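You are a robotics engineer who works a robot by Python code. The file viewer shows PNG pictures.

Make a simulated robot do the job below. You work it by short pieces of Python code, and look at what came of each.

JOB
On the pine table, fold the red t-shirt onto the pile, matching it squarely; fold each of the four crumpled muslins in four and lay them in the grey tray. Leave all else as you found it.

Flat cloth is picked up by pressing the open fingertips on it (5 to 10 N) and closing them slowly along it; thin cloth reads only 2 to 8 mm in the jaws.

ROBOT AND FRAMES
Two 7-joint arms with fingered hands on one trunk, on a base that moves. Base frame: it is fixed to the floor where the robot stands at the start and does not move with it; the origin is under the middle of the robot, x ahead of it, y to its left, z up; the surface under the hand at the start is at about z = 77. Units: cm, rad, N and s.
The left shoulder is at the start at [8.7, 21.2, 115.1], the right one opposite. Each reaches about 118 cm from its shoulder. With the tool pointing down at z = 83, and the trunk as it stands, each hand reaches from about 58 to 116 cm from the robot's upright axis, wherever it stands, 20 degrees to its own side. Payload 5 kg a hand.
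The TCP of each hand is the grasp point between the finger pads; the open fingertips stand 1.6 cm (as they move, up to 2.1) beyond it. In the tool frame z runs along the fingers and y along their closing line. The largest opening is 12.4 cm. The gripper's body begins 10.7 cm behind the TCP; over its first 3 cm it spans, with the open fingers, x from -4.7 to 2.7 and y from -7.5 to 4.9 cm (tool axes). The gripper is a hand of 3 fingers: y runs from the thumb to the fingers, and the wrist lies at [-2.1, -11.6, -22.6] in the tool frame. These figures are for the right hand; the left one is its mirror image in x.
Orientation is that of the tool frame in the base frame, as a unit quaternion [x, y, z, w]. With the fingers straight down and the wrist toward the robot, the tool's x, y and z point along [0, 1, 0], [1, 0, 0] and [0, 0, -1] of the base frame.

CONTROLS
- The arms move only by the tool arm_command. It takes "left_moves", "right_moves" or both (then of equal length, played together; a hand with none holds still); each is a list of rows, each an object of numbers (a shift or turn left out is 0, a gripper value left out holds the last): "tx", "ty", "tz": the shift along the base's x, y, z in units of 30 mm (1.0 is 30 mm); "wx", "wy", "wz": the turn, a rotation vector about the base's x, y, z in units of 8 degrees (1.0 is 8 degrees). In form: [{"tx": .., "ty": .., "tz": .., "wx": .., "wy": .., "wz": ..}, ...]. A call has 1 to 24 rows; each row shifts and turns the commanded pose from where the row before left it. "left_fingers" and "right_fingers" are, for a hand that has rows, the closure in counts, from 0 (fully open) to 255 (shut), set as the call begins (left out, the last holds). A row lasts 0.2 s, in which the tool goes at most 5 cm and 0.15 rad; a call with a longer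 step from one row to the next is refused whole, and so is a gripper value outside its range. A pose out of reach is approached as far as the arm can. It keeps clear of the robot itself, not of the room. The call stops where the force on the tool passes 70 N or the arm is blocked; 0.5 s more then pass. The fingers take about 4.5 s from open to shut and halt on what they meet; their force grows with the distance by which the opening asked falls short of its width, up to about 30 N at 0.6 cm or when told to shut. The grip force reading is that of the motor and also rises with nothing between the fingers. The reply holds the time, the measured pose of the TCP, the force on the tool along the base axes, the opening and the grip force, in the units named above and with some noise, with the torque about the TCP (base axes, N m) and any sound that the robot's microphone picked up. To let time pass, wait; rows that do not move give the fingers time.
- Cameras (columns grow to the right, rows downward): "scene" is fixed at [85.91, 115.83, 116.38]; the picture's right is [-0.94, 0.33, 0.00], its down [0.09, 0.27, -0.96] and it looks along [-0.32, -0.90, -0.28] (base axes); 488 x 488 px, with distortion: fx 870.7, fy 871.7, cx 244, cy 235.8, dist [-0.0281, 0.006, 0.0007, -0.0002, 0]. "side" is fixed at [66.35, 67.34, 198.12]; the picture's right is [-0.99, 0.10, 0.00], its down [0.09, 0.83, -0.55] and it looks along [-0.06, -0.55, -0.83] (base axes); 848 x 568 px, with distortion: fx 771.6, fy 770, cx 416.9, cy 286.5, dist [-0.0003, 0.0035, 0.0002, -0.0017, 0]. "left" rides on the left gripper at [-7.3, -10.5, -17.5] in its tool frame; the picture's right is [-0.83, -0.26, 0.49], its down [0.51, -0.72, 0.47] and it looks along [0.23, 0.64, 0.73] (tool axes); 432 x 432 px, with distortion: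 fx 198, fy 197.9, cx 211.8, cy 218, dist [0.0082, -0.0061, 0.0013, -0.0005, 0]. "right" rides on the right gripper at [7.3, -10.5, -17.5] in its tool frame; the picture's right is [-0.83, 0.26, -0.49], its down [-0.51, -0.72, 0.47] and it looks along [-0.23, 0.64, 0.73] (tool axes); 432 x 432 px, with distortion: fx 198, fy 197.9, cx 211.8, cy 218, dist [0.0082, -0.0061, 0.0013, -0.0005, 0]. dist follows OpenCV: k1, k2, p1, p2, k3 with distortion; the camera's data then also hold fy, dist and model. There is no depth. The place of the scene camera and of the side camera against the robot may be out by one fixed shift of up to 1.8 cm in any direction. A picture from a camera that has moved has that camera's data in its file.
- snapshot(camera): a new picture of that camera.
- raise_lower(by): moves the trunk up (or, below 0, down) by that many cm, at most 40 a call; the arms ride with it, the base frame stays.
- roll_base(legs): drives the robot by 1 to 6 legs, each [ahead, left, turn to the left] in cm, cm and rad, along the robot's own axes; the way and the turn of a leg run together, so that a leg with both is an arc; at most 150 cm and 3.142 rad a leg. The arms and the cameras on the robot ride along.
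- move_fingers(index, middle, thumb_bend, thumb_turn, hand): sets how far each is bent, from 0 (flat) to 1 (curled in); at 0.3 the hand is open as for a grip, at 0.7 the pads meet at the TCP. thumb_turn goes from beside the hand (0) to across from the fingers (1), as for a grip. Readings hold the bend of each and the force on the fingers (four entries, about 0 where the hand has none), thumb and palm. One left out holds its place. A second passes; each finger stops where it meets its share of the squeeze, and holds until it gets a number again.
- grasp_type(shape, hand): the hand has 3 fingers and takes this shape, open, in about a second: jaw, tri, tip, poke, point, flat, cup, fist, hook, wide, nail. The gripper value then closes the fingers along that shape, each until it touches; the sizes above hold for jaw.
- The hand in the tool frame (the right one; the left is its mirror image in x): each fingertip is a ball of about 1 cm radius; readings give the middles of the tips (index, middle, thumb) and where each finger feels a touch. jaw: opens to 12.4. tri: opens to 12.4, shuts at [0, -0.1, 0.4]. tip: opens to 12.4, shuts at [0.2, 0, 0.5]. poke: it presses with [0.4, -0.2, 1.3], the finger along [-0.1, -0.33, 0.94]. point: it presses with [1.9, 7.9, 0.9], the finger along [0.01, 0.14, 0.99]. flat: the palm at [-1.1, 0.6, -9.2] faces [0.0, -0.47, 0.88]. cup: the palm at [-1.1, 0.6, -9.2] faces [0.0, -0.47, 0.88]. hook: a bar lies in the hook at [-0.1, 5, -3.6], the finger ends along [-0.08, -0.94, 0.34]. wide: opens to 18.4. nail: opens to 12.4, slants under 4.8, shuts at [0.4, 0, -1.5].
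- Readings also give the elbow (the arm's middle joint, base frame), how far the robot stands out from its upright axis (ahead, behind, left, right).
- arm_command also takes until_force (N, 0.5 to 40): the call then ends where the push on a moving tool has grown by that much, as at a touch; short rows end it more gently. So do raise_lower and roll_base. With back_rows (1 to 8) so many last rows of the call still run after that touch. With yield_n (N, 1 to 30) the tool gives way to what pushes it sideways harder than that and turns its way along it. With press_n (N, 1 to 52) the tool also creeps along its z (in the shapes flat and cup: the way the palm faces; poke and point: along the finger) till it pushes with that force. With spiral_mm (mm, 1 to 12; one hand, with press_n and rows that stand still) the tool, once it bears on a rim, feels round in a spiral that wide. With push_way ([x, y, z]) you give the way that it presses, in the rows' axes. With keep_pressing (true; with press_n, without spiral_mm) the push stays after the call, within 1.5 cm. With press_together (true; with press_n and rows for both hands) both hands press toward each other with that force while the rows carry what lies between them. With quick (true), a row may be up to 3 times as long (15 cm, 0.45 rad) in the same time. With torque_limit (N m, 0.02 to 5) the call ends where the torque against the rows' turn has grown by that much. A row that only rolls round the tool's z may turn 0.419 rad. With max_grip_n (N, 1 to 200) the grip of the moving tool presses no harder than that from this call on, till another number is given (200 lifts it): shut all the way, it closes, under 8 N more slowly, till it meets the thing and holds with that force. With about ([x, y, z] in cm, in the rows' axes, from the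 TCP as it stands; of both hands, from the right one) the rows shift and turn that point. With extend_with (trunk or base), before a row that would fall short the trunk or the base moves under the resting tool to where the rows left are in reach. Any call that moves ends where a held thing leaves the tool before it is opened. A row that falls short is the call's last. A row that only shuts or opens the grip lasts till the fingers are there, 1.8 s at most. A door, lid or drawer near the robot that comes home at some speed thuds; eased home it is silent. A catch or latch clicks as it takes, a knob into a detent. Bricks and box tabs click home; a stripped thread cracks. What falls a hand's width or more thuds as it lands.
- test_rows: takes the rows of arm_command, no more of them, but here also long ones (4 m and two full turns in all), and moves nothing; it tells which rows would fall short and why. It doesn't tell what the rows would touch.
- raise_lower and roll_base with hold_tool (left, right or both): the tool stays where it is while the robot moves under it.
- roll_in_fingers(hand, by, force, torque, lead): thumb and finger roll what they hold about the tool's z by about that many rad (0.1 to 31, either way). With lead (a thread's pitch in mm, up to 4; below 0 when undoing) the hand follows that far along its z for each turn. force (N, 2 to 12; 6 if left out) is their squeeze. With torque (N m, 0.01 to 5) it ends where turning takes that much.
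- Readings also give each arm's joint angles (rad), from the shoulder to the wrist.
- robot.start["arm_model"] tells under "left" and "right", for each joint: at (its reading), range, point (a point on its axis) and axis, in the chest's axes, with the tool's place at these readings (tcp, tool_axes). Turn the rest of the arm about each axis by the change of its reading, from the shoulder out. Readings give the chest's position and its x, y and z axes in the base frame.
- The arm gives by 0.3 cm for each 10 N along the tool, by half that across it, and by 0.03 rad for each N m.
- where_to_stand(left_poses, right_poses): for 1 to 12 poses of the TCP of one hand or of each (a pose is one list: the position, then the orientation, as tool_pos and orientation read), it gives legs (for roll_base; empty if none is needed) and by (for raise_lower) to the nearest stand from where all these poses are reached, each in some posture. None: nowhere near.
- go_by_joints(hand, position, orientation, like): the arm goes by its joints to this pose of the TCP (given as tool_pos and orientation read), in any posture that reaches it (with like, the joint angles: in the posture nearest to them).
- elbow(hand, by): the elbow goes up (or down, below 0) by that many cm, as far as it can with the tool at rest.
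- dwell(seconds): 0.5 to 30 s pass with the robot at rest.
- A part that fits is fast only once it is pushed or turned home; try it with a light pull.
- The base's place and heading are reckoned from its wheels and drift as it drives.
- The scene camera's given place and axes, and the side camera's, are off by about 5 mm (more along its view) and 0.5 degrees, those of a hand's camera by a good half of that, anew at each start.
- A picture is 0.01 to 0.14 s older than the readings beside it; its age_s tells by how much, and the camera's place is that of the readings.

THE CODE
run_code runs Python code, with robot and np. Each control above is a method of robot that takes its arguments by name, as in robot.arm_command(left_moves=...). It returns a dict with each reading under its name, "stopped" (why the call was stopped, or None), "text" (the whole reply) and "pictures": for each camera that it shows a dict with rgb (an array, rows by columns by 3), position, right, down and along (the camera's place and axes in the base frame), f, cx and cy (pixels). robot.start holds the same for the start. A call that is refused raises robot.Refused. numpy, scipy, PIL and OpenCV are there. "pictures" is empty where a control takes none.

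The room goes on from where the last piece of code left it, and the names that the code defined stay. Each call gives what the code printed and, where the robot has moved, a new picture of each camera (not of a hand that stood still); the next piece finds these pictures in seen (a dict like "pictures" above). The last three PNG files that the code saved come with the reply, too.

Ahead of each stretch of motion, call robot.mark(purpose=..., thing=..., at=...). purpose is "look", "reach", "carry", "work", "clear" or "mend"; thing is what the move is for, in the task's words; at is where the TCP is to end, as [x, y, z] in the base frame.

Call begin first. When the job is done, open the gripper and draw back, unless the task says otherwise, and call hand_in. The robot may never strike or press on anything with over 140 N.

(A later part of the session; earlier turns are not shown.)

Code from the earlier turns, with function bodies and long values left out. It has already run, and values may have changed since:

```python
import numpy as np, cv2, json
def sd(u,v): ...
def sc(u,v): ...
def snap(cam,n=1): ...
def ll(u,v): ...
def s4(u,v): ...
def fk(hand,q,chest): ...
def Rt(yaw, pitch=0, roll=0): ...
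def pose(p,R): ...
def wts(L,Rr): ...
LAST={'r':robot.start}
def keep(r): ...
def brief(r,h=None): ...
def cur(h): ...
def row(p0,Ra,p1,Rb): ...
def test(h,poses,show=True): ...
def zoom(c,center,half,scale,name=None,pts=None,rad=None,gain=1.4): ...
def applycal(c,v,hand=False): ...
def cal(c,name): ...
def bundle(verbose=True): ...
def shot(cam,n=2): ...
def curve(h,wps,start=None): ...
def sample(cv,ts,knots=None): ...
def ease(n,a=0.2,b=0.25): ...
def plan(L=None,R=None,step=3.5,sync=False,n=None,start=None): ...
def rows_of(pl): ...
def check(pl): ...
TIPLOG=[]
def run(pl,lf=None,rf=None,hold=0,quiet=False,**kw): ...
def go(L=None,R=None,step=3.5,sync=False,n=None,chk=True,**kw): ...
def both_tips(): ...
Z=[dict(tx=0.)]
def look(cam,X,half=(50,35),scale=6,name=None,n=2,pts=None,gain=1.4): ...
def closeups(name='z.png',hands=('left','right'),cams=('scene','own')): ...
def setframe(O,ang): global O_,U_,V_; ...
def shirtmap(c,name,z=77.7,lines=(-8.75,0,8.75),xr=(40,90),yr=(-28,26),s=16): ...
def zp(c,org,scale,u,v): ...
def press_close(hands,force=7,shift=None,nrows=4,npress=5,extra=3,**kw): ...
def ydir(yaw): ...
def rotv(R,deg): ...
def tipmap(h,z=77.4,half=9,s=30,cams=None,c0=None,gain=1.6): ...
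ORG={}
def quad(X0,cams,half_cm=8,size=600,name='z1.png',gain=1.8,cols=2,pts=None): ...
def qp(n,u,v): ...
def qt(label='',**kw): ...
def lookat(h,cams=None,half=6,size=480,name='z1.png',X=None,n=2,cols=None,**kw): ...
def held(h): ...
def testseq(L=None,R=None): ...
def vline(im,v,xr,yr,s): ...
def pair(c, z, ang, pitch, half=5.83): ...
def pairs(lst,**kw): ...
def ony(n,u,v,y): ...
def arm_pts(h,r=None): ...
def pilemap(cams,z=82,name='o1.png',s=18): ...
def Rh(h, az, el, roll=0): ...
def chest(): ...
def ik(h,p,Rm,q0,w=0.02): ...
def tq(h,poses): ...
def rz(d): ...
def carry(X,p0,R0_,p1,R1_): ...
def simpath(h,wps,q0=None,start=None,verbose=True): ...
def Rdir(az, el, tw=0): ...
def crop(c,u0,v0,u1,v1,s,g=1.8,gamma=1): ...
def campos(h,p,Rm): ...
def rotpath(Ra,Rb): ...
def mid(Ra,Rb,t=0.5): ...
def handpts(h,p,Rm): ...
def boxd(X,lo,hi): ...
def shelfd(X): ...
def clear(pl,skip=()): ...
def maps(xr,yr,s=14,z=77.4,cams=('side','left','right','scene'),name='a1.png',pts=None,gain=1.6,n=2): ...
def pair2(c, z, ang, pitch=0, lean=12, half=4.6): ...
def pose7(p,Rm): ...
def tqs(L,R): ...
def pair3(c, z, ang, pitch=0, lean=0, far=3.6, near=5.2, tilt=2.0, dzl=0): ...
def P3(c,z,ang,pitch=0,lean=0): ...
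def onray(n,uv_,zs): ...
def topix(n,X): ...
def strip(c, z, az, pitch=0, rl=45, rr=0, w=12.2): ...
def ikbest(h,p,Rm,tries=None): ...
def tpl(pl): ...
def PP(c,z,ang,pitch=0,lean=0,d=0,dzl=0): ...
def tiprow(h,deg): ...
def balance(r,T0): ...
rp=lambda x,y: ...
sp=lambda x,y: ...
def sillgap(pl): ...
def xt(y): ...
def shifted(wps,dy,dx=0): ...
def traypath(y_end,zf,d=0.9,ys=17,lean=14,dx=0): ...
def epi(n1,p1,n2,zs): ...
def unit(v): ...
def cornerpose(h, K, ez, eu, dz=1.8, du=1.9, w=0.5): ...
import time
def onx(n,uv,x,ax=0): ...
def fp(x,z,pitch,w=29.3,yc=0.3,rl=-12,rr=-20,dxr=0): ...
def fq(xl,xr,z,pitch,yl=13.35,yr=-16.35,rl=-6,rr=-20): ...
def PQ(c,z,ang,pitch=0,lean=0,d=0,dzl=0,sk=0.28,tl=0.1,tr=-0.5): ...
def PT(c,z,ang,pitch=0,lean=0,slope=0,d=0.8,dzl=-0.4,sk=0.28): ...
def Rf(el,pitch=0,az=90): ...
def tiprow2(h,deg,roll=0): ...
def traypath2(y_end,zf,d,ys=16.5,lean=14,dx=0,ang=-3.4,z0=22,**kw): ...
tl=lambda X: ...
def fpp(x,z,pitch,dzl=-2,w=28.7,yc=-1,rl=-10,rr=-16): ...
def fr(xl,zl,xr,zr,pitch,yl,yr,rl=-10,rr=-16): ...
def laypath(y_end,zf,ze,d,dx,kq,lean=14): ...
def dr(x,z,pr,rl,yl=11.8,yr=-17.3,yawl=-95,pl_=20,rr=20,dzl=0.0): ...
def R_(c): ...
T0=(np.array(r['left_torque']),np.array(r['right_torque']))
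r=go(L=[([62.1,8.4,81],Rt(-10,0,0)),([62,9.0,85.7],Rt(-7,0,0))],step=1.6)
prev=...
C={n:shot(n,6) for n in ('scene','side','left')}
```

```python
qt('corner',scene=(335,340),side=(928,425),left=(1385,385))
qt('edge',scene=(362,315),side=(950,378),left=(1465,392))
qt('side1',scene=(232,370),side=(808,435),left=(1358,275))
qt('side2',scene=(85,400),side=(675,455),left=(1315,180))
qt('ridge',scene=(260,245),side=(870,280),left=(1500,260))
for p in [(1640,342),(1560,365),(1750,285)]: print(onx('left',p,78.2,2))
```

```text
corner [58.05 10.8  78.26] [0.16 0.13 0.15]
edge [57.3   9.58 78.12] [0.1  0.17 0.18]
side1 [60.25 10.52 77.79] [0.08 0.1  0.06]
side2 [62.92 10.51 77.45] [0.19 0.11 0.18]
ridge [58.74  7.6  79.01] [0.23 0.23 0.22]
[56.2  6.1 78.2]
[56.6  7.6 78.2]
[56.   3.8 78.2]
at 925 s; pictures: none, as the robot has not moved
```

```python
robot.mark(purpose='mend',thing='near left corner of the yellow muslin',at=[60.5,7.9,78.3])
Q=Rt(-5,0.4,0)
r=go(L=[([60.5,7.9,81.8],Q)],n=5,hold=2,lf=176)
T0=(np.array(r['left_torque']),np.array(r['right_torque']))
r=go(L=[([60.5,7.95,78.6],Q)],step=1.5)
r=keep(robot.arm_command(left_moves=Z*4,press_n=9)); brief(r,'left'); balance(r,T0); print(r['left_fingertips'])
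C={n:shot(n,4) for n in ('scene','side','left')}
quad([60,8,78],C,5,600,'q.png',gain=2.4,cols=3)
```

```text
t=927.0 stop=None 
 l p=[60.52, 7.86, 81.78] F=[-1.6, 0.8, 0.7] open=3.93 gf=0.1 ff=[0.1, 0.0, 0.1, 0.0, 0.0, 0.1] elb=[17.0, 42.0, 104.0]
t=928.1 stop=None 
 l p=[60.54, 8.0, 78.59] F=[-1.3, 0.9, 0.4] open=3.89 gf=0.0 ff=[0.0, 0.0, 0.0, 0.0, 0.0, 0.0] elb=[16.0, 41.0, 103.0]
t=929.3 stop=None 
 l p=[60.42, 7.94, 78.44] F=[-1.7, 1.9, 10.3] open=3.76 gf=0.0 ff=[0.1, 0.1, 0.0, 0.0, 0.7, 0.1] elb=[16.0, 41.0, 103.0]
left contact at tool x,y = 0.1 -3.4 F [  1.7  -1.8 -10.3] tilt 0.34 roll -0.31
[[-0.86, 2.99, 0.52], [1.51, 2.86, 0.52], [0.14, -2.91, 0.4]]
at 929 s; pictures: scene, left, side, q.png
```

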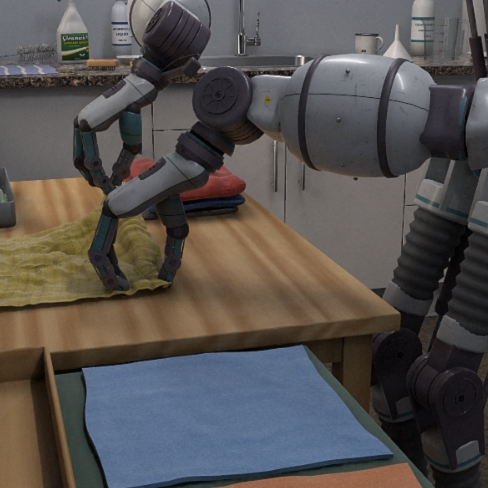

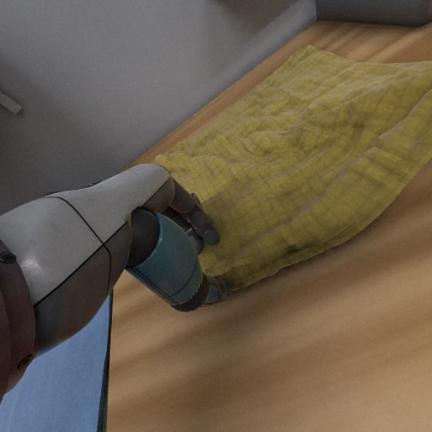

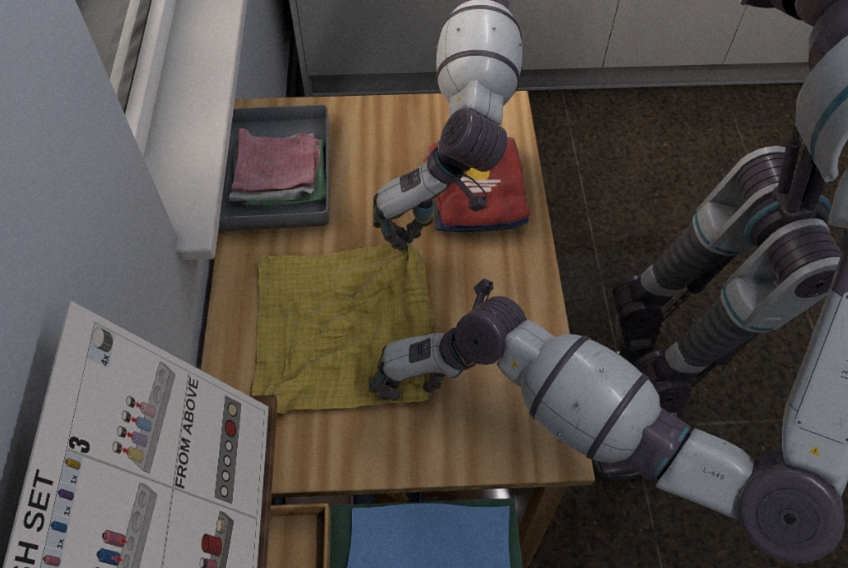

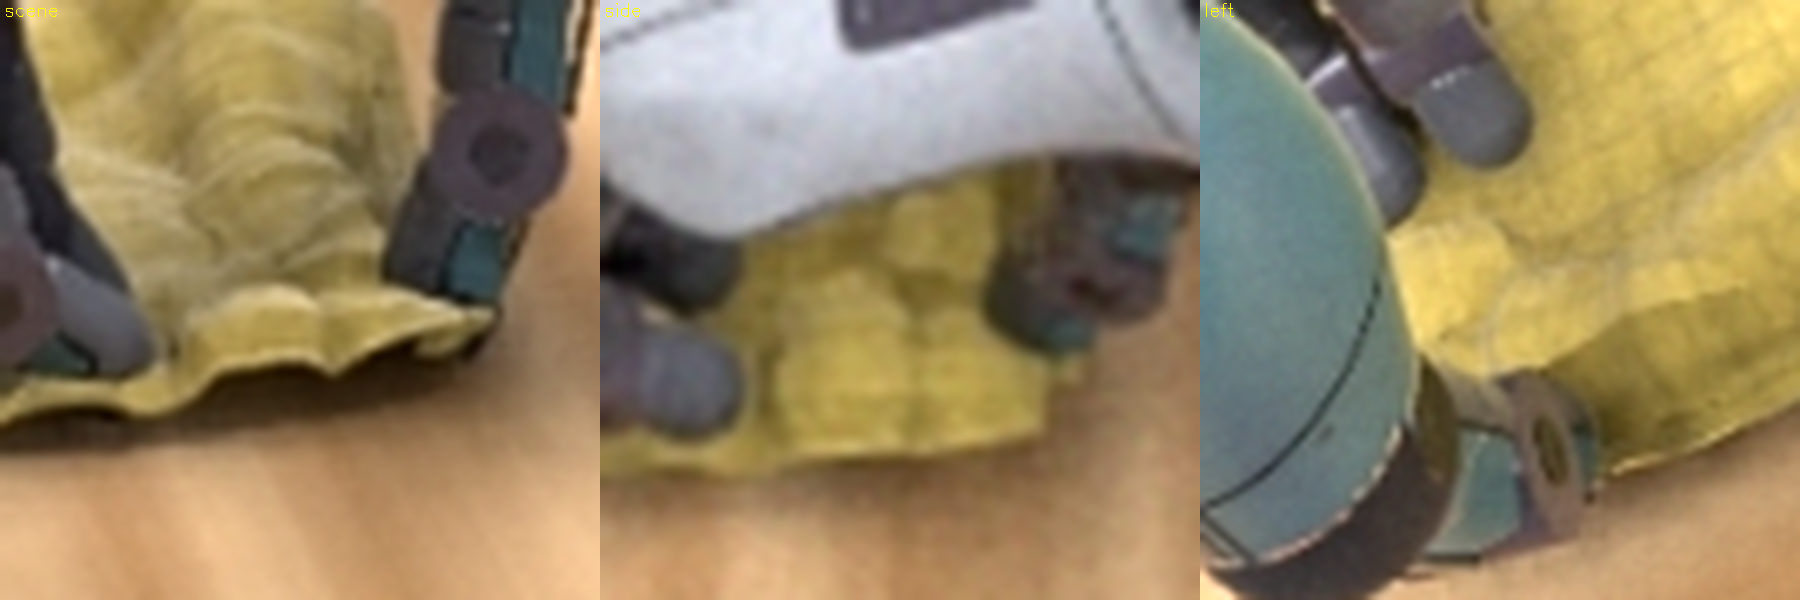

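```python
r=keep(robot.arm_command(left_moves=[tiprow('left',0.9)]+Z*1,press_n=9)); brief(r,'left'); balance(r,T0); print(r['left_fingertips'])
C={n:shot(n,4) for n in ('scene','side','left')}
quad([60,8,78],C,5,600,'q.png',gain=2.4,cols=3)
```

```text
t=930.2 stop=None 
 l p=[60.5, 7.95, 78.41] F=[-1.2, 1.9, 7.0] open=3.80 gf=0.1 ff=[0.4, 0.1, 0.0, 0.1, 0.0, 0.0] elb=[17.0, 41.0, 103.0]
left contact at tool x,y = 0.0 -1.4 F [ 1.8 -1.4 -7. ] tilt -0.41 roll 0.06
[[-0.74, 2.8, 0.48], [1.51, 2.86, 0.52], [-0.12, -2.94, 0.4]]
at 930 s; pictures: scene, side, q.png
```

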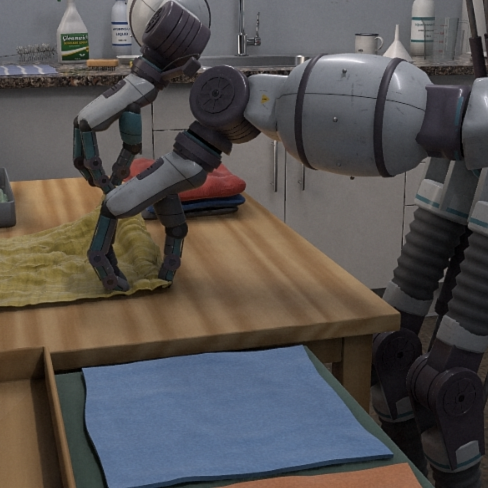

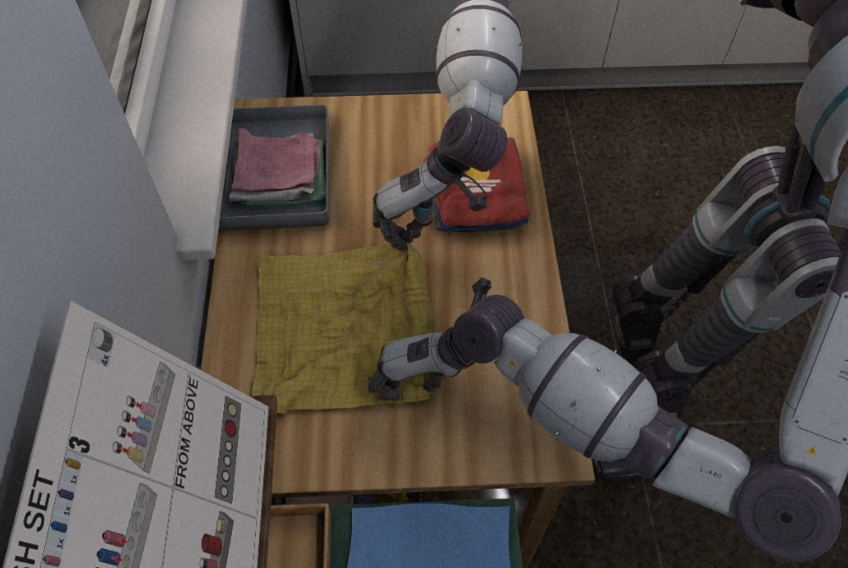

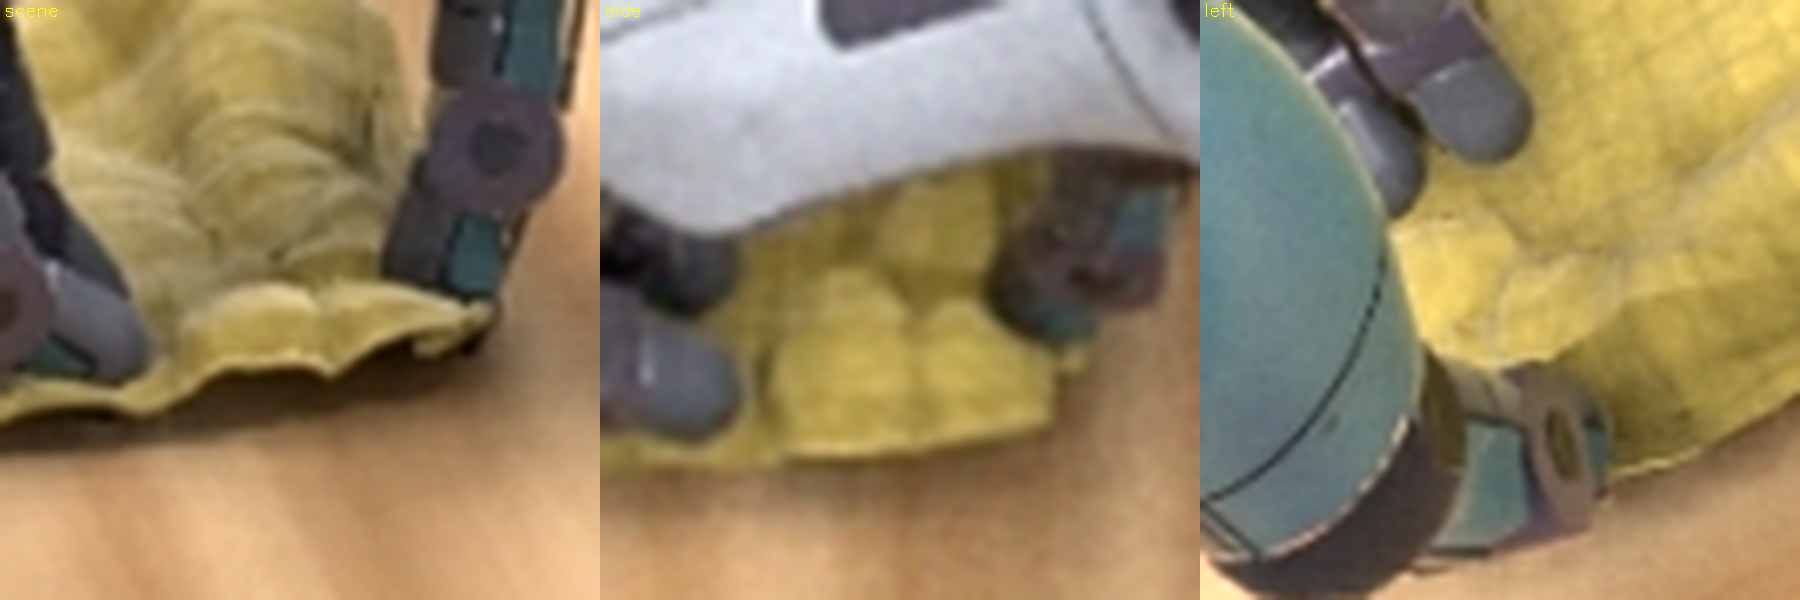

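```python
r=keep(robot.arm_command(left_moves=[tiprow('left',0.4)]+Z*7,press_n=9,left_fingers=255)); brief(r,'left'); print(r['left_fingertips'])
C={n:shot(n,4) for n in ('scene','side','left')}
quad([60,8,78],C,5,600,'q.png',gain=2.4,cols=3)
```

```text
t=932.3 stop=None 
 l p=[60.45, 7.79, 78.39] F=[-2.7, 0.5, 7.4] open=0.00 gf=30.4 ff=[0.1, 0.1, 0.0, 0.0, 0.0, 0.1] elb=[17.0, 41.0, 103.0]
[[-0.96, 0.02, 0.46], [1.59, 0.53, 0.49], [0.17, -0.95, 0.27]]
at 933 s; pictures: scene, left, side, q.png
```

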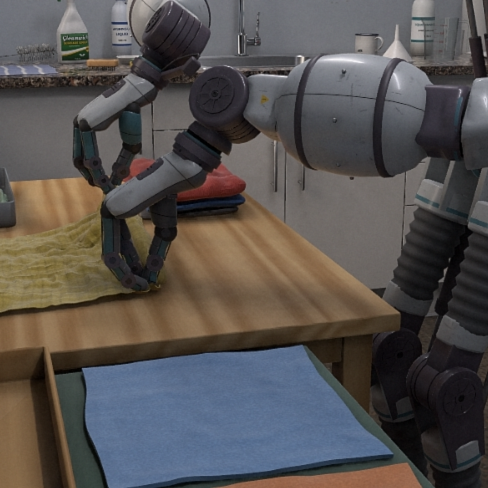

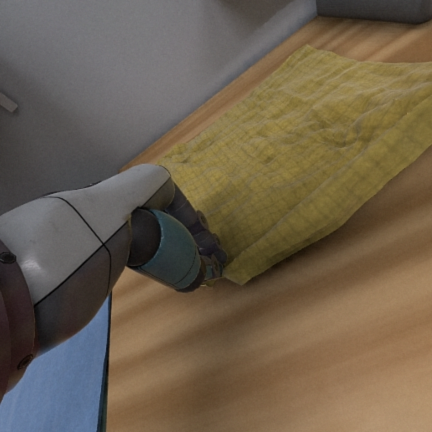

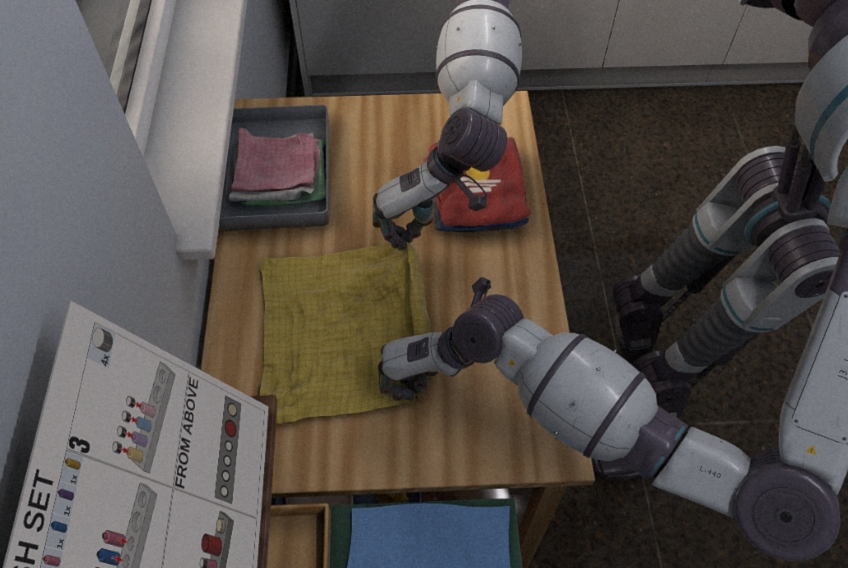

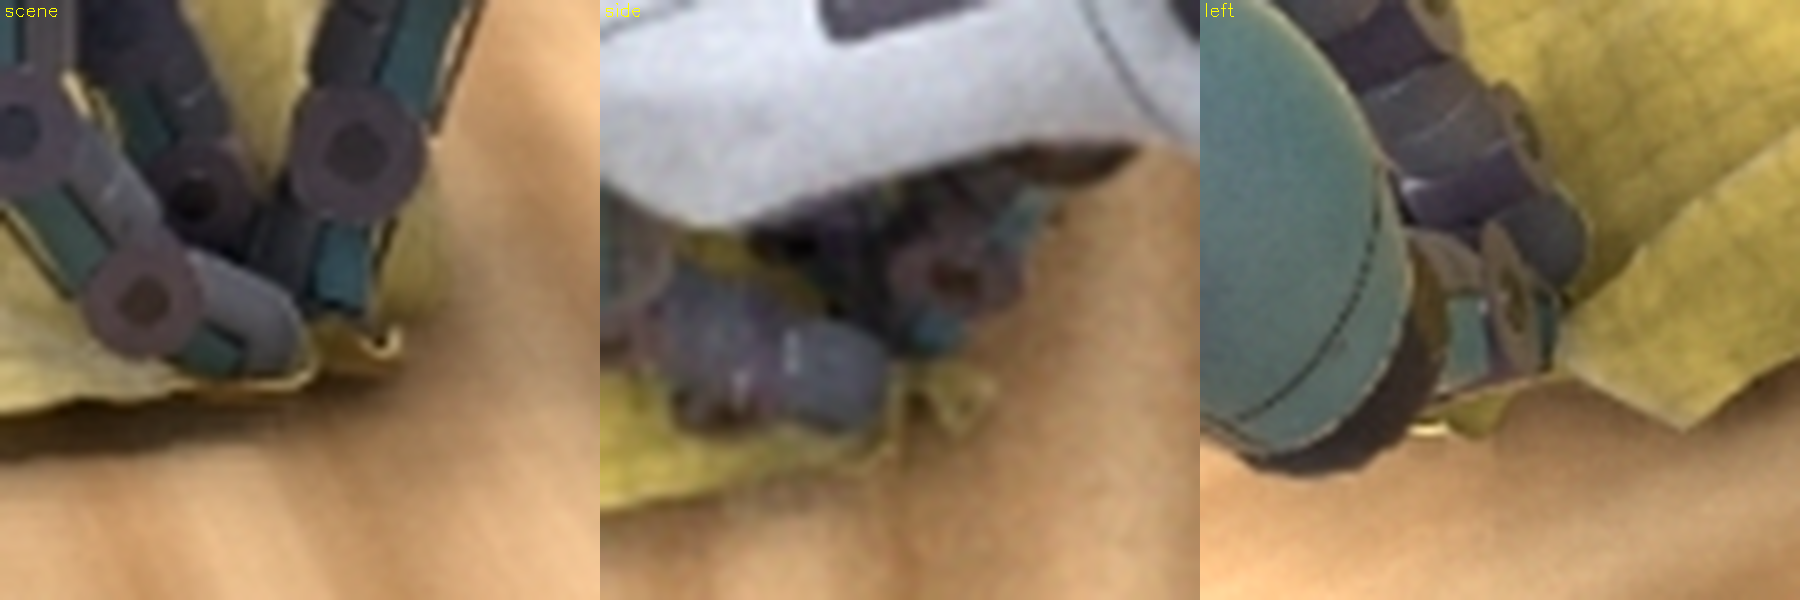

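```python
W=[(([60.7,8.4,85.5],Rt(-4,0,0)),([60,-18.5,88],Rt(-2,0,-2))),fp(61,100,3,w=27.6,yc=-3.3,rl=-4,rr=-5),fp(55.5,112,5,w=28.0,yc=-1,rl=-6,rr=-8)]
pl=plan(L=[w[0] for w in W],R=[w[1] for w in W],sync=True,step=2.6); print(tpl(pl))
robot.mark(purpose='work',thing='yellow muslin (first fold)',at=[55.5,13,112])
r=run(pl); time.sleep(3)
C={n:shot(n,4) for n in ('scene','side','left','right')}
quad([55.5,-1,95],C,23,800,'q.png',gain=2.2)
```

```text
OK
t=936.6 stop=None 
 l p=[55.48, 13.14, 111.69] F=[-1.5, 0.8, 0.5] open=0.00 gf=29.9 ff=[0.1, 0.0, 0.0, 0.0, 0.1, 0.1] elb=[17.0, 50.0, 116.0] 
 r p=[55.58, -14.95, 112.09] F=[-0.4, 0.3, 0.7] open=0.07 gf=30.5 ff=[0.0, 0.0, 0.0, 0.0, 0.1, 0.1] elb=[43.0, -58.0, 129.0]
at 938 s; pictures: scene, right, left, side, q.png
```

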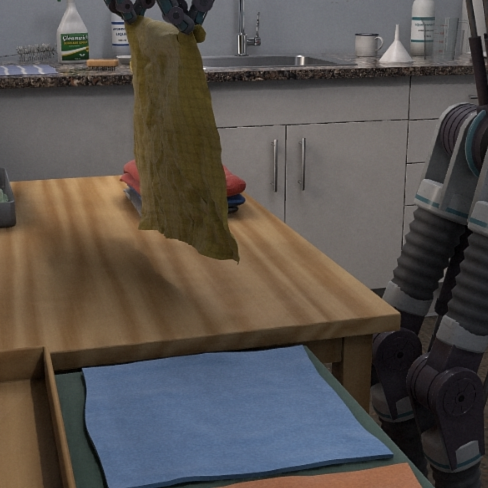

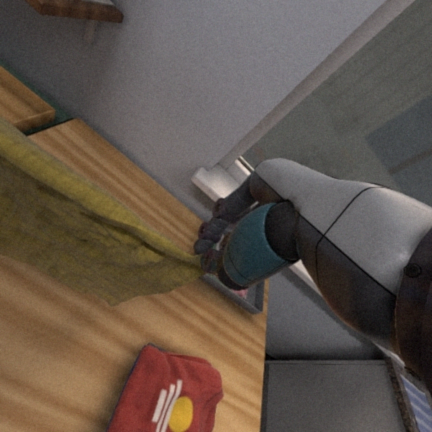

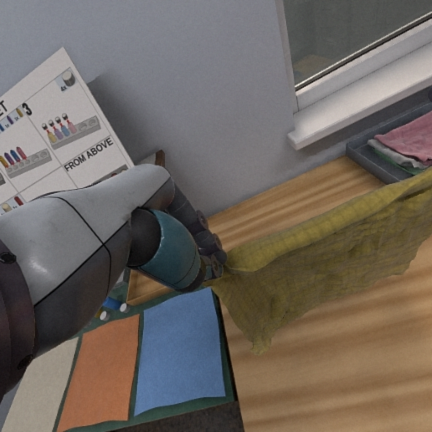

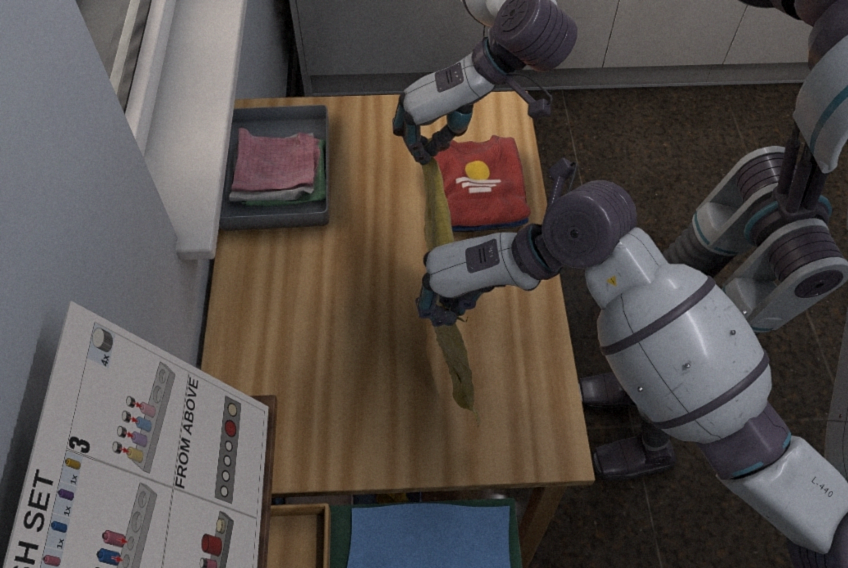

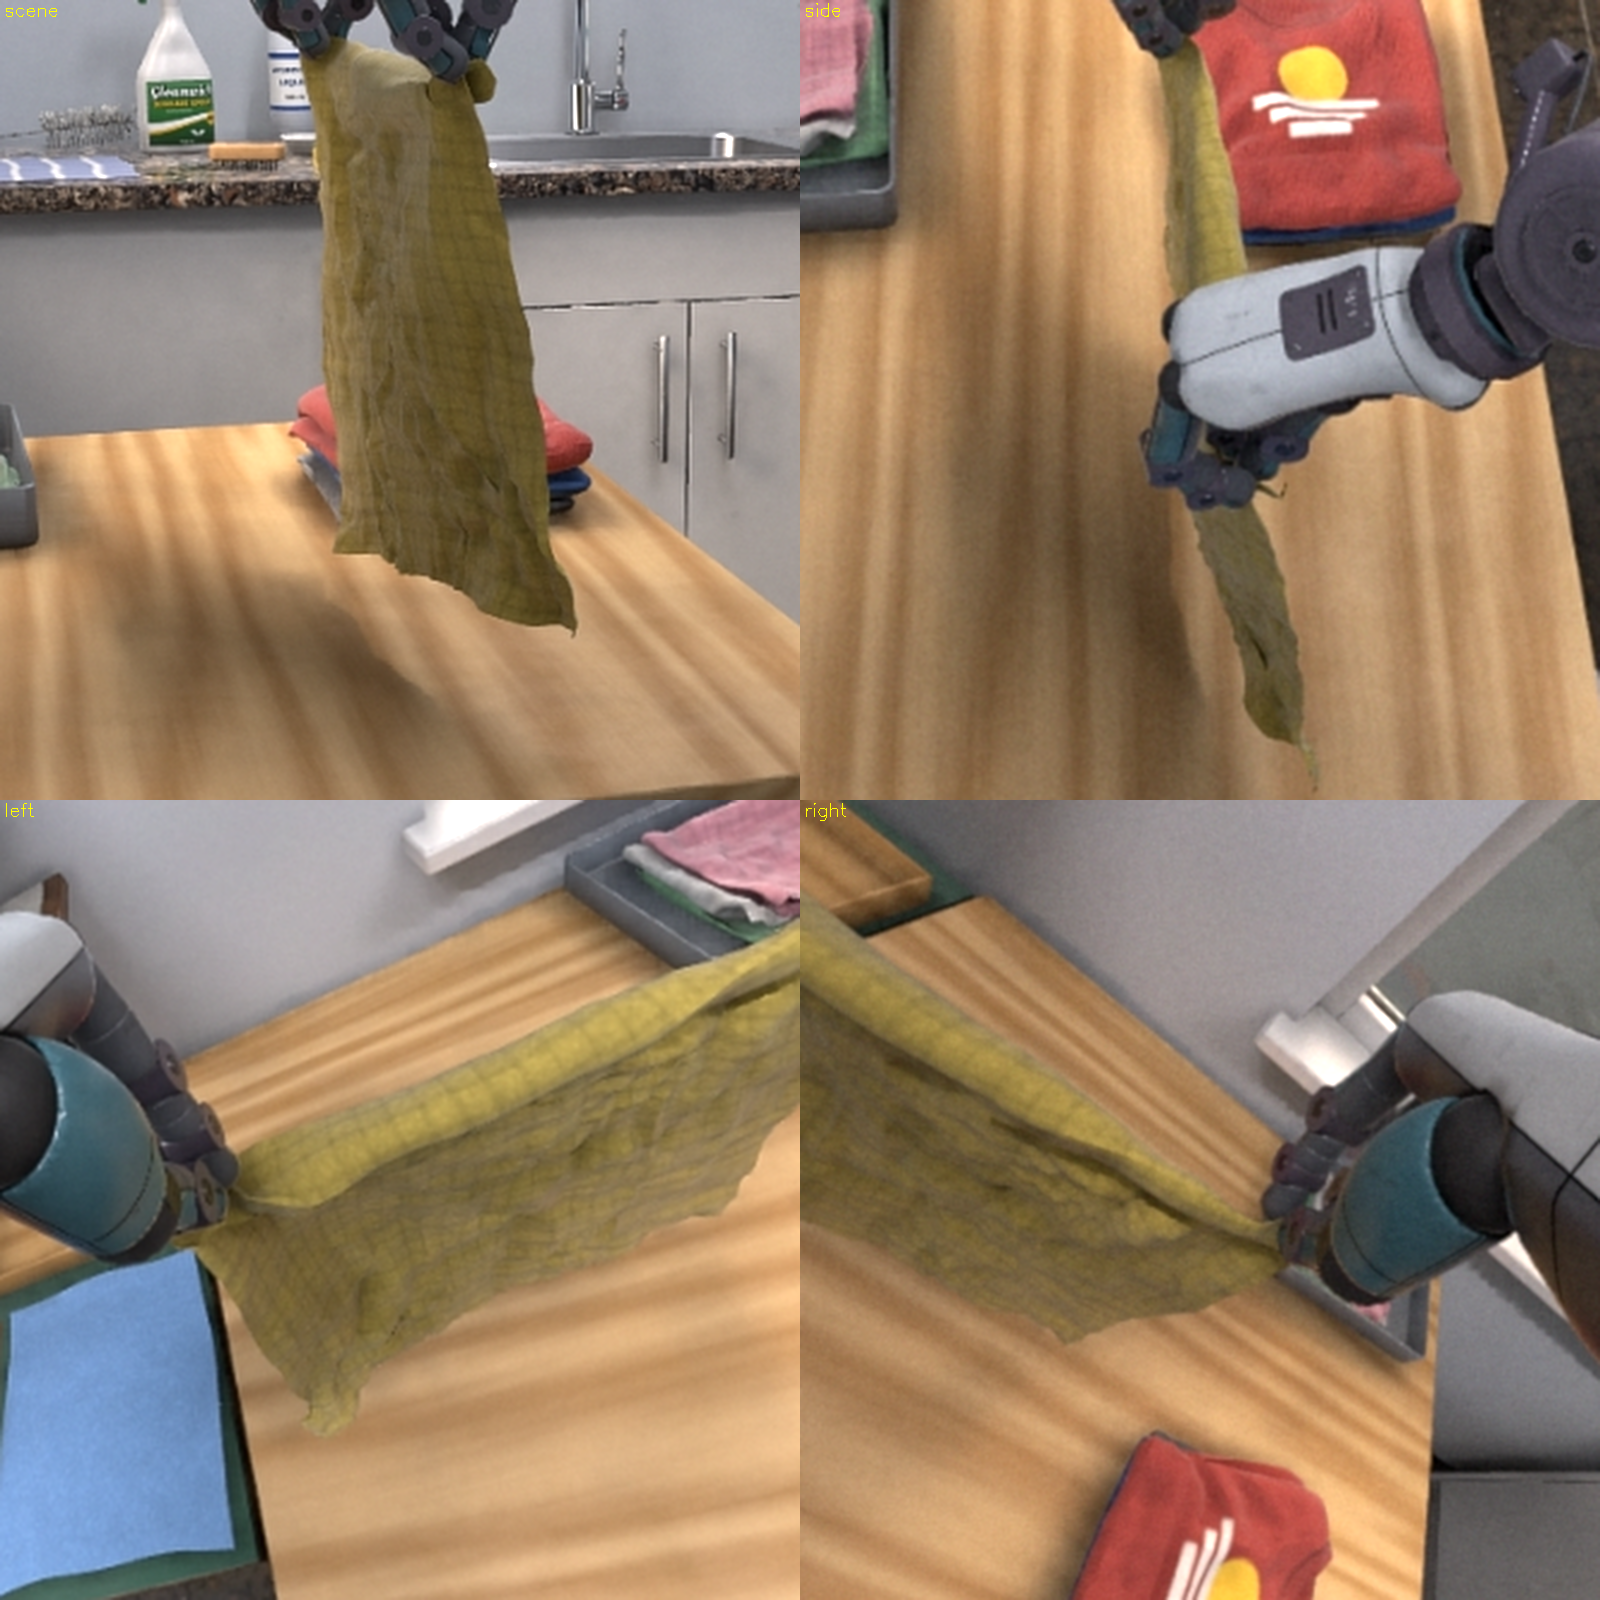

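```python
time.sleep(3)
C={n:shot(n,5) for n in ('scene','side','left','right')}
quad([53,15,82],{k:C[k] for k in ('scene','side','left')},7,600,'q.png',gain=2.4,cols=3); OD=dict(ORG)
quad([55,-15,80],{k:C[k] for k in ('scene','side','right')},7,600,'q2.png',gain=2.4,cols=3); OC=dict(ORG)
quad([55.5,13,111],{k:C[k] for k in ('scene','side','left')},6,600,'q3.png',gain=2.4,cols=3); OH=dict(ORG)
```

```text
at 938 s; pictures: q.png, q2.png, q3.png
```

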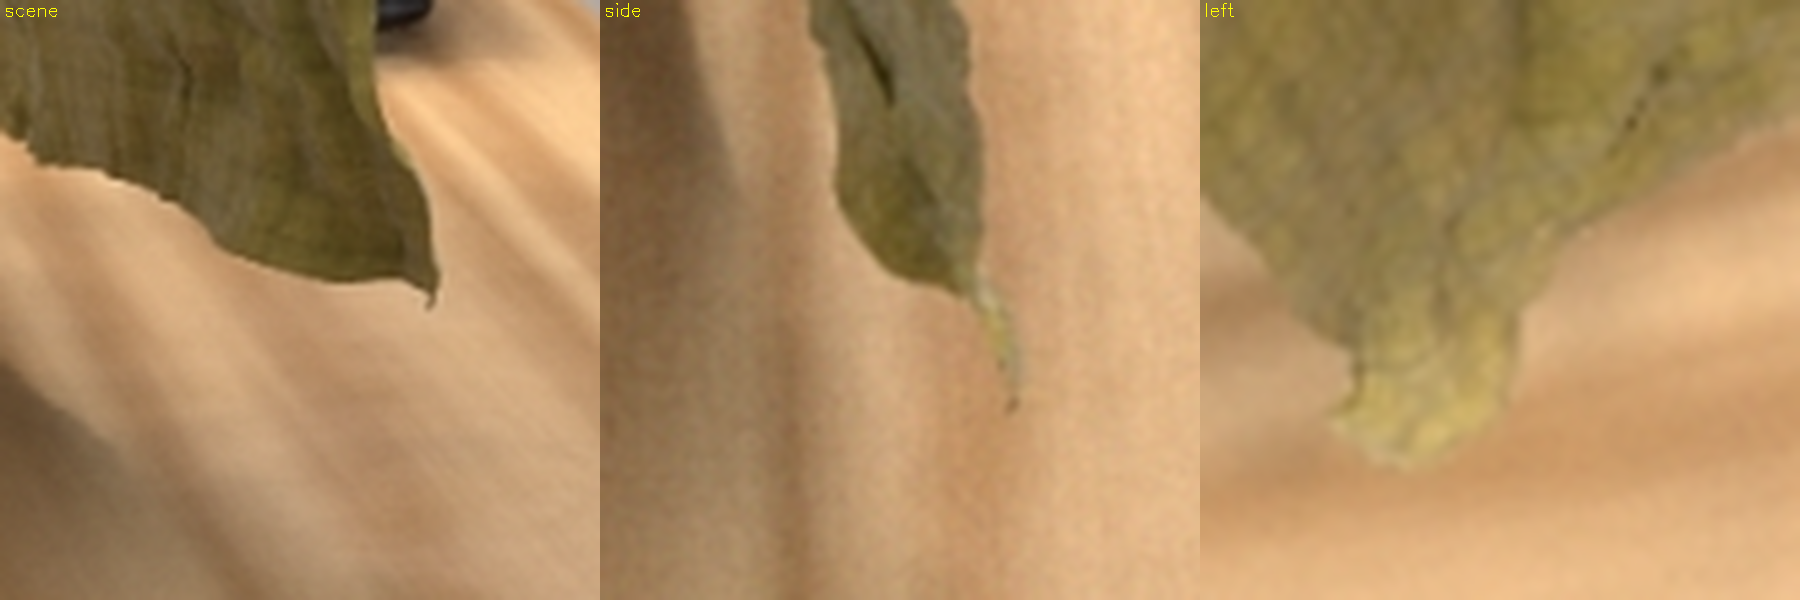

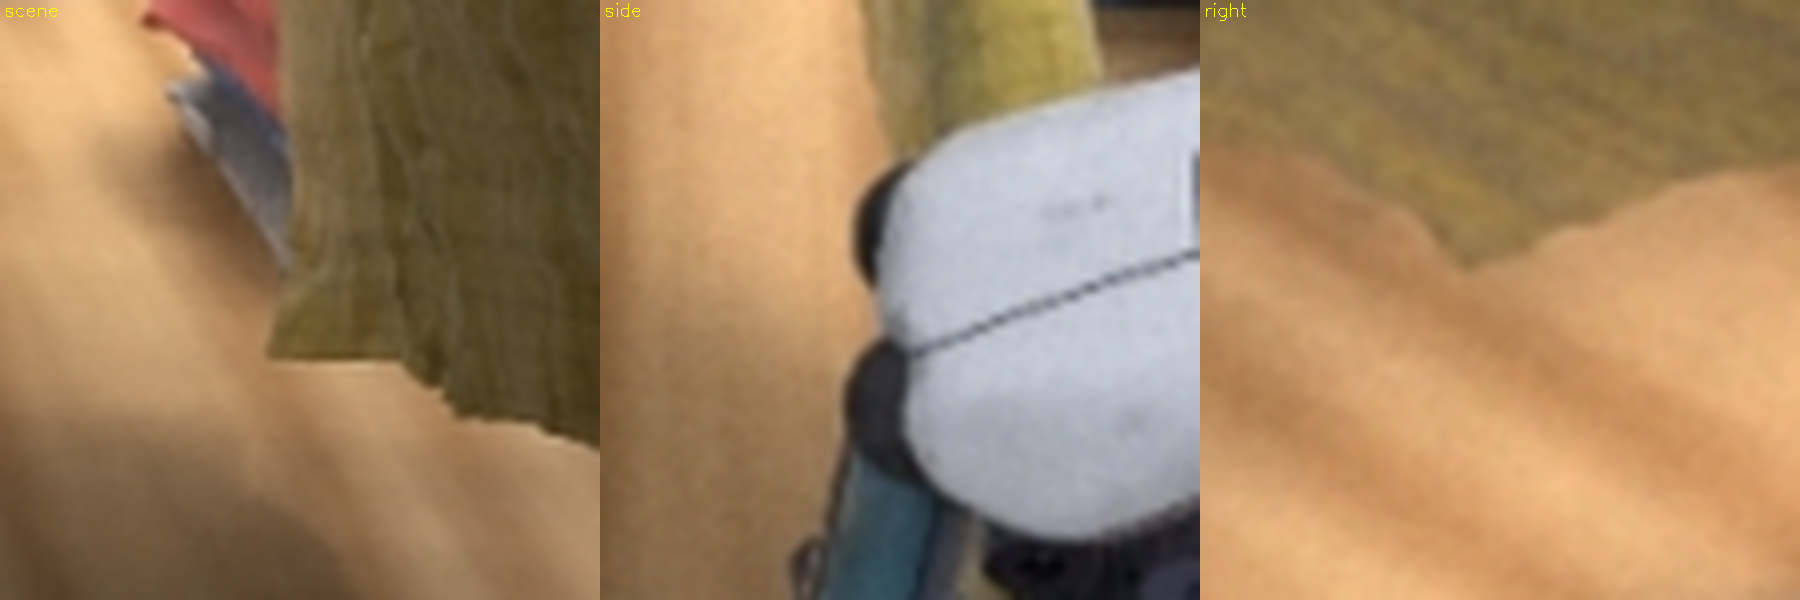

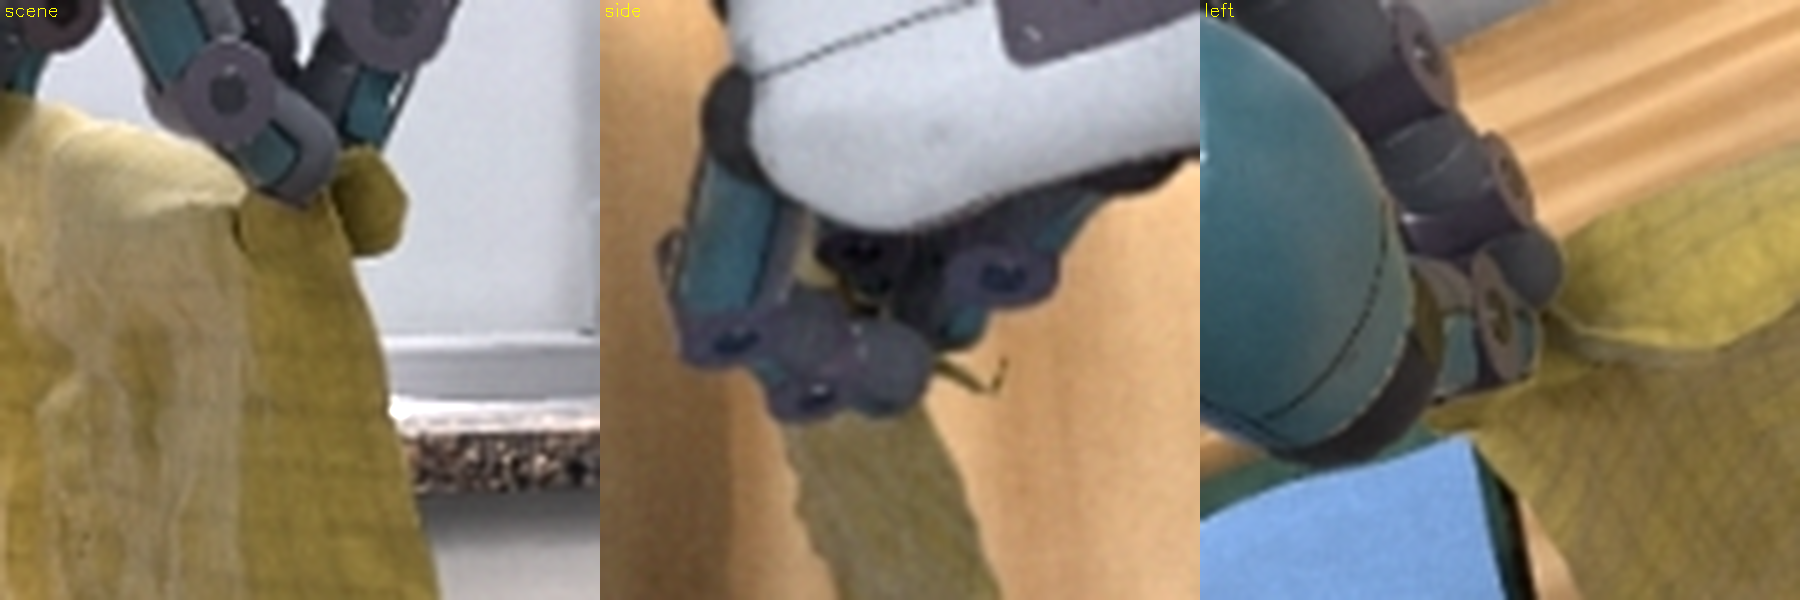

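```python
ORG.update(OD)
A=qt('A',scene=(430,306),side=(1012,410),left=(1330,422))
A2=qt('A2',scene=(330,282),side=(900,275))
ORG.update(OC)
B=qt('B',scene=(268,356),right=(1468,268))
print([onx('scene',(268,356),y,1).tolist() for y in (-17,-15,-13,-11)],[onx('right',(1468,268),z,2).tolist() for z in (79,80,81)])
pL=cur('left')[0]; pR=cur('right')[0]
print(np.linalg.norm(A-pL),np.linalg.norm(B-pR),np.linalg.norm(A-B))
ORG.update(OH)
qt('lip',scene=(405,205),side=(995,392))
quad([55.5,-15,111],{k:C[k] for k in ('scene','side','right')},6,600,'q3.png',gain=2.4,cols=3)
```

```text
A [51.48 19.01 83.4 ] [0.4 0.6 0.5]
A2 [52.71 14.55 82.36] [0.41 0.41]
B [ 55.95 -14.05  79.04] [0.25 0.25]
[[55.5, -17.0, 78.3], [56.0, -15.0, 78.9], [56.4, -13.0, 79.4], [56.9, -11.0, 80.0]] [[55.7, -14.0, 79.0], [55.5, -13.8, 80.0], [55.2, -13.6, 81.0]]
29.16815043844912 33.064322161508166 33.644525557659456
lip [ 53.98  14.79 110.27] [0.04 0.04]
at 938 s; pictures: q3.png
```

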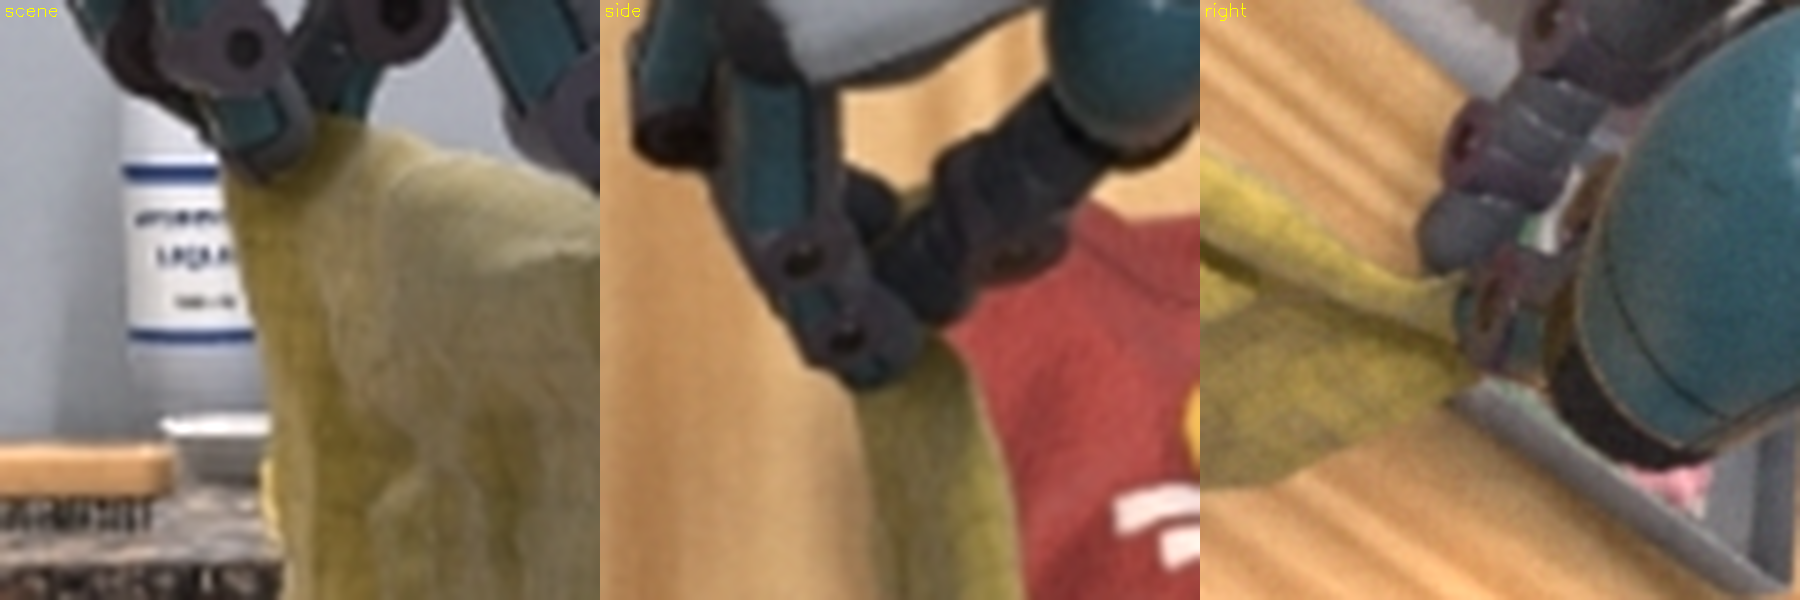

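```python
kw=dict(dzl=-3.9,w=27.8,yc=-1,rl=-8,rr=-10)
W=[fpp(55.5,111.6,5,**kw),fpp(56.6,110.2,6,**kw),fpp(61,107.5,10,**kw),fpp(67,102.1,14,**kw),fpp(72.7,94.0,12,**kw)]
pl=plan(L=[w[0] for w in W],R=[w[1] for w in W],sync=True,step=2.2); print(tpl(pl),len(pl['left'][0])); clear(pl)
robot.mark(purpose='work',thing='yellow muslin (first fold)',at=[72.7,12.9,90.1])
if tpl(pl)=='OK':
    r=run(pl); time.sleep(1)
    maps((44,80),(-25,23),s=17,z=77.7,name='a1.png',n=4)
```

```text
OK 18
left {'shelf': (6.3, 'knuckle', 15)}
right {}
t=941.7 stop=None 
 l p=[72.72, 12.98, 90.07] F=[-1.6, 1.1, 0.7] open=0.00 gf=30.4 ff=[0.1, 0.1, 0.1, 0.0, 0.0, 0.0] elb=[19.0, 42.0, 105.0] 
 r p=[72.79, -14.94, 93.94] F=[0.0, 0.8, 0.4] open=0.07 gf=30.1 ff=[0.1, 0.0, 0.0, 0.0, 0.1, 0.0] elb=[43.0, -54.0, 122.0]
at 942 s; pictures: scene, right, left, side, a1.png
```

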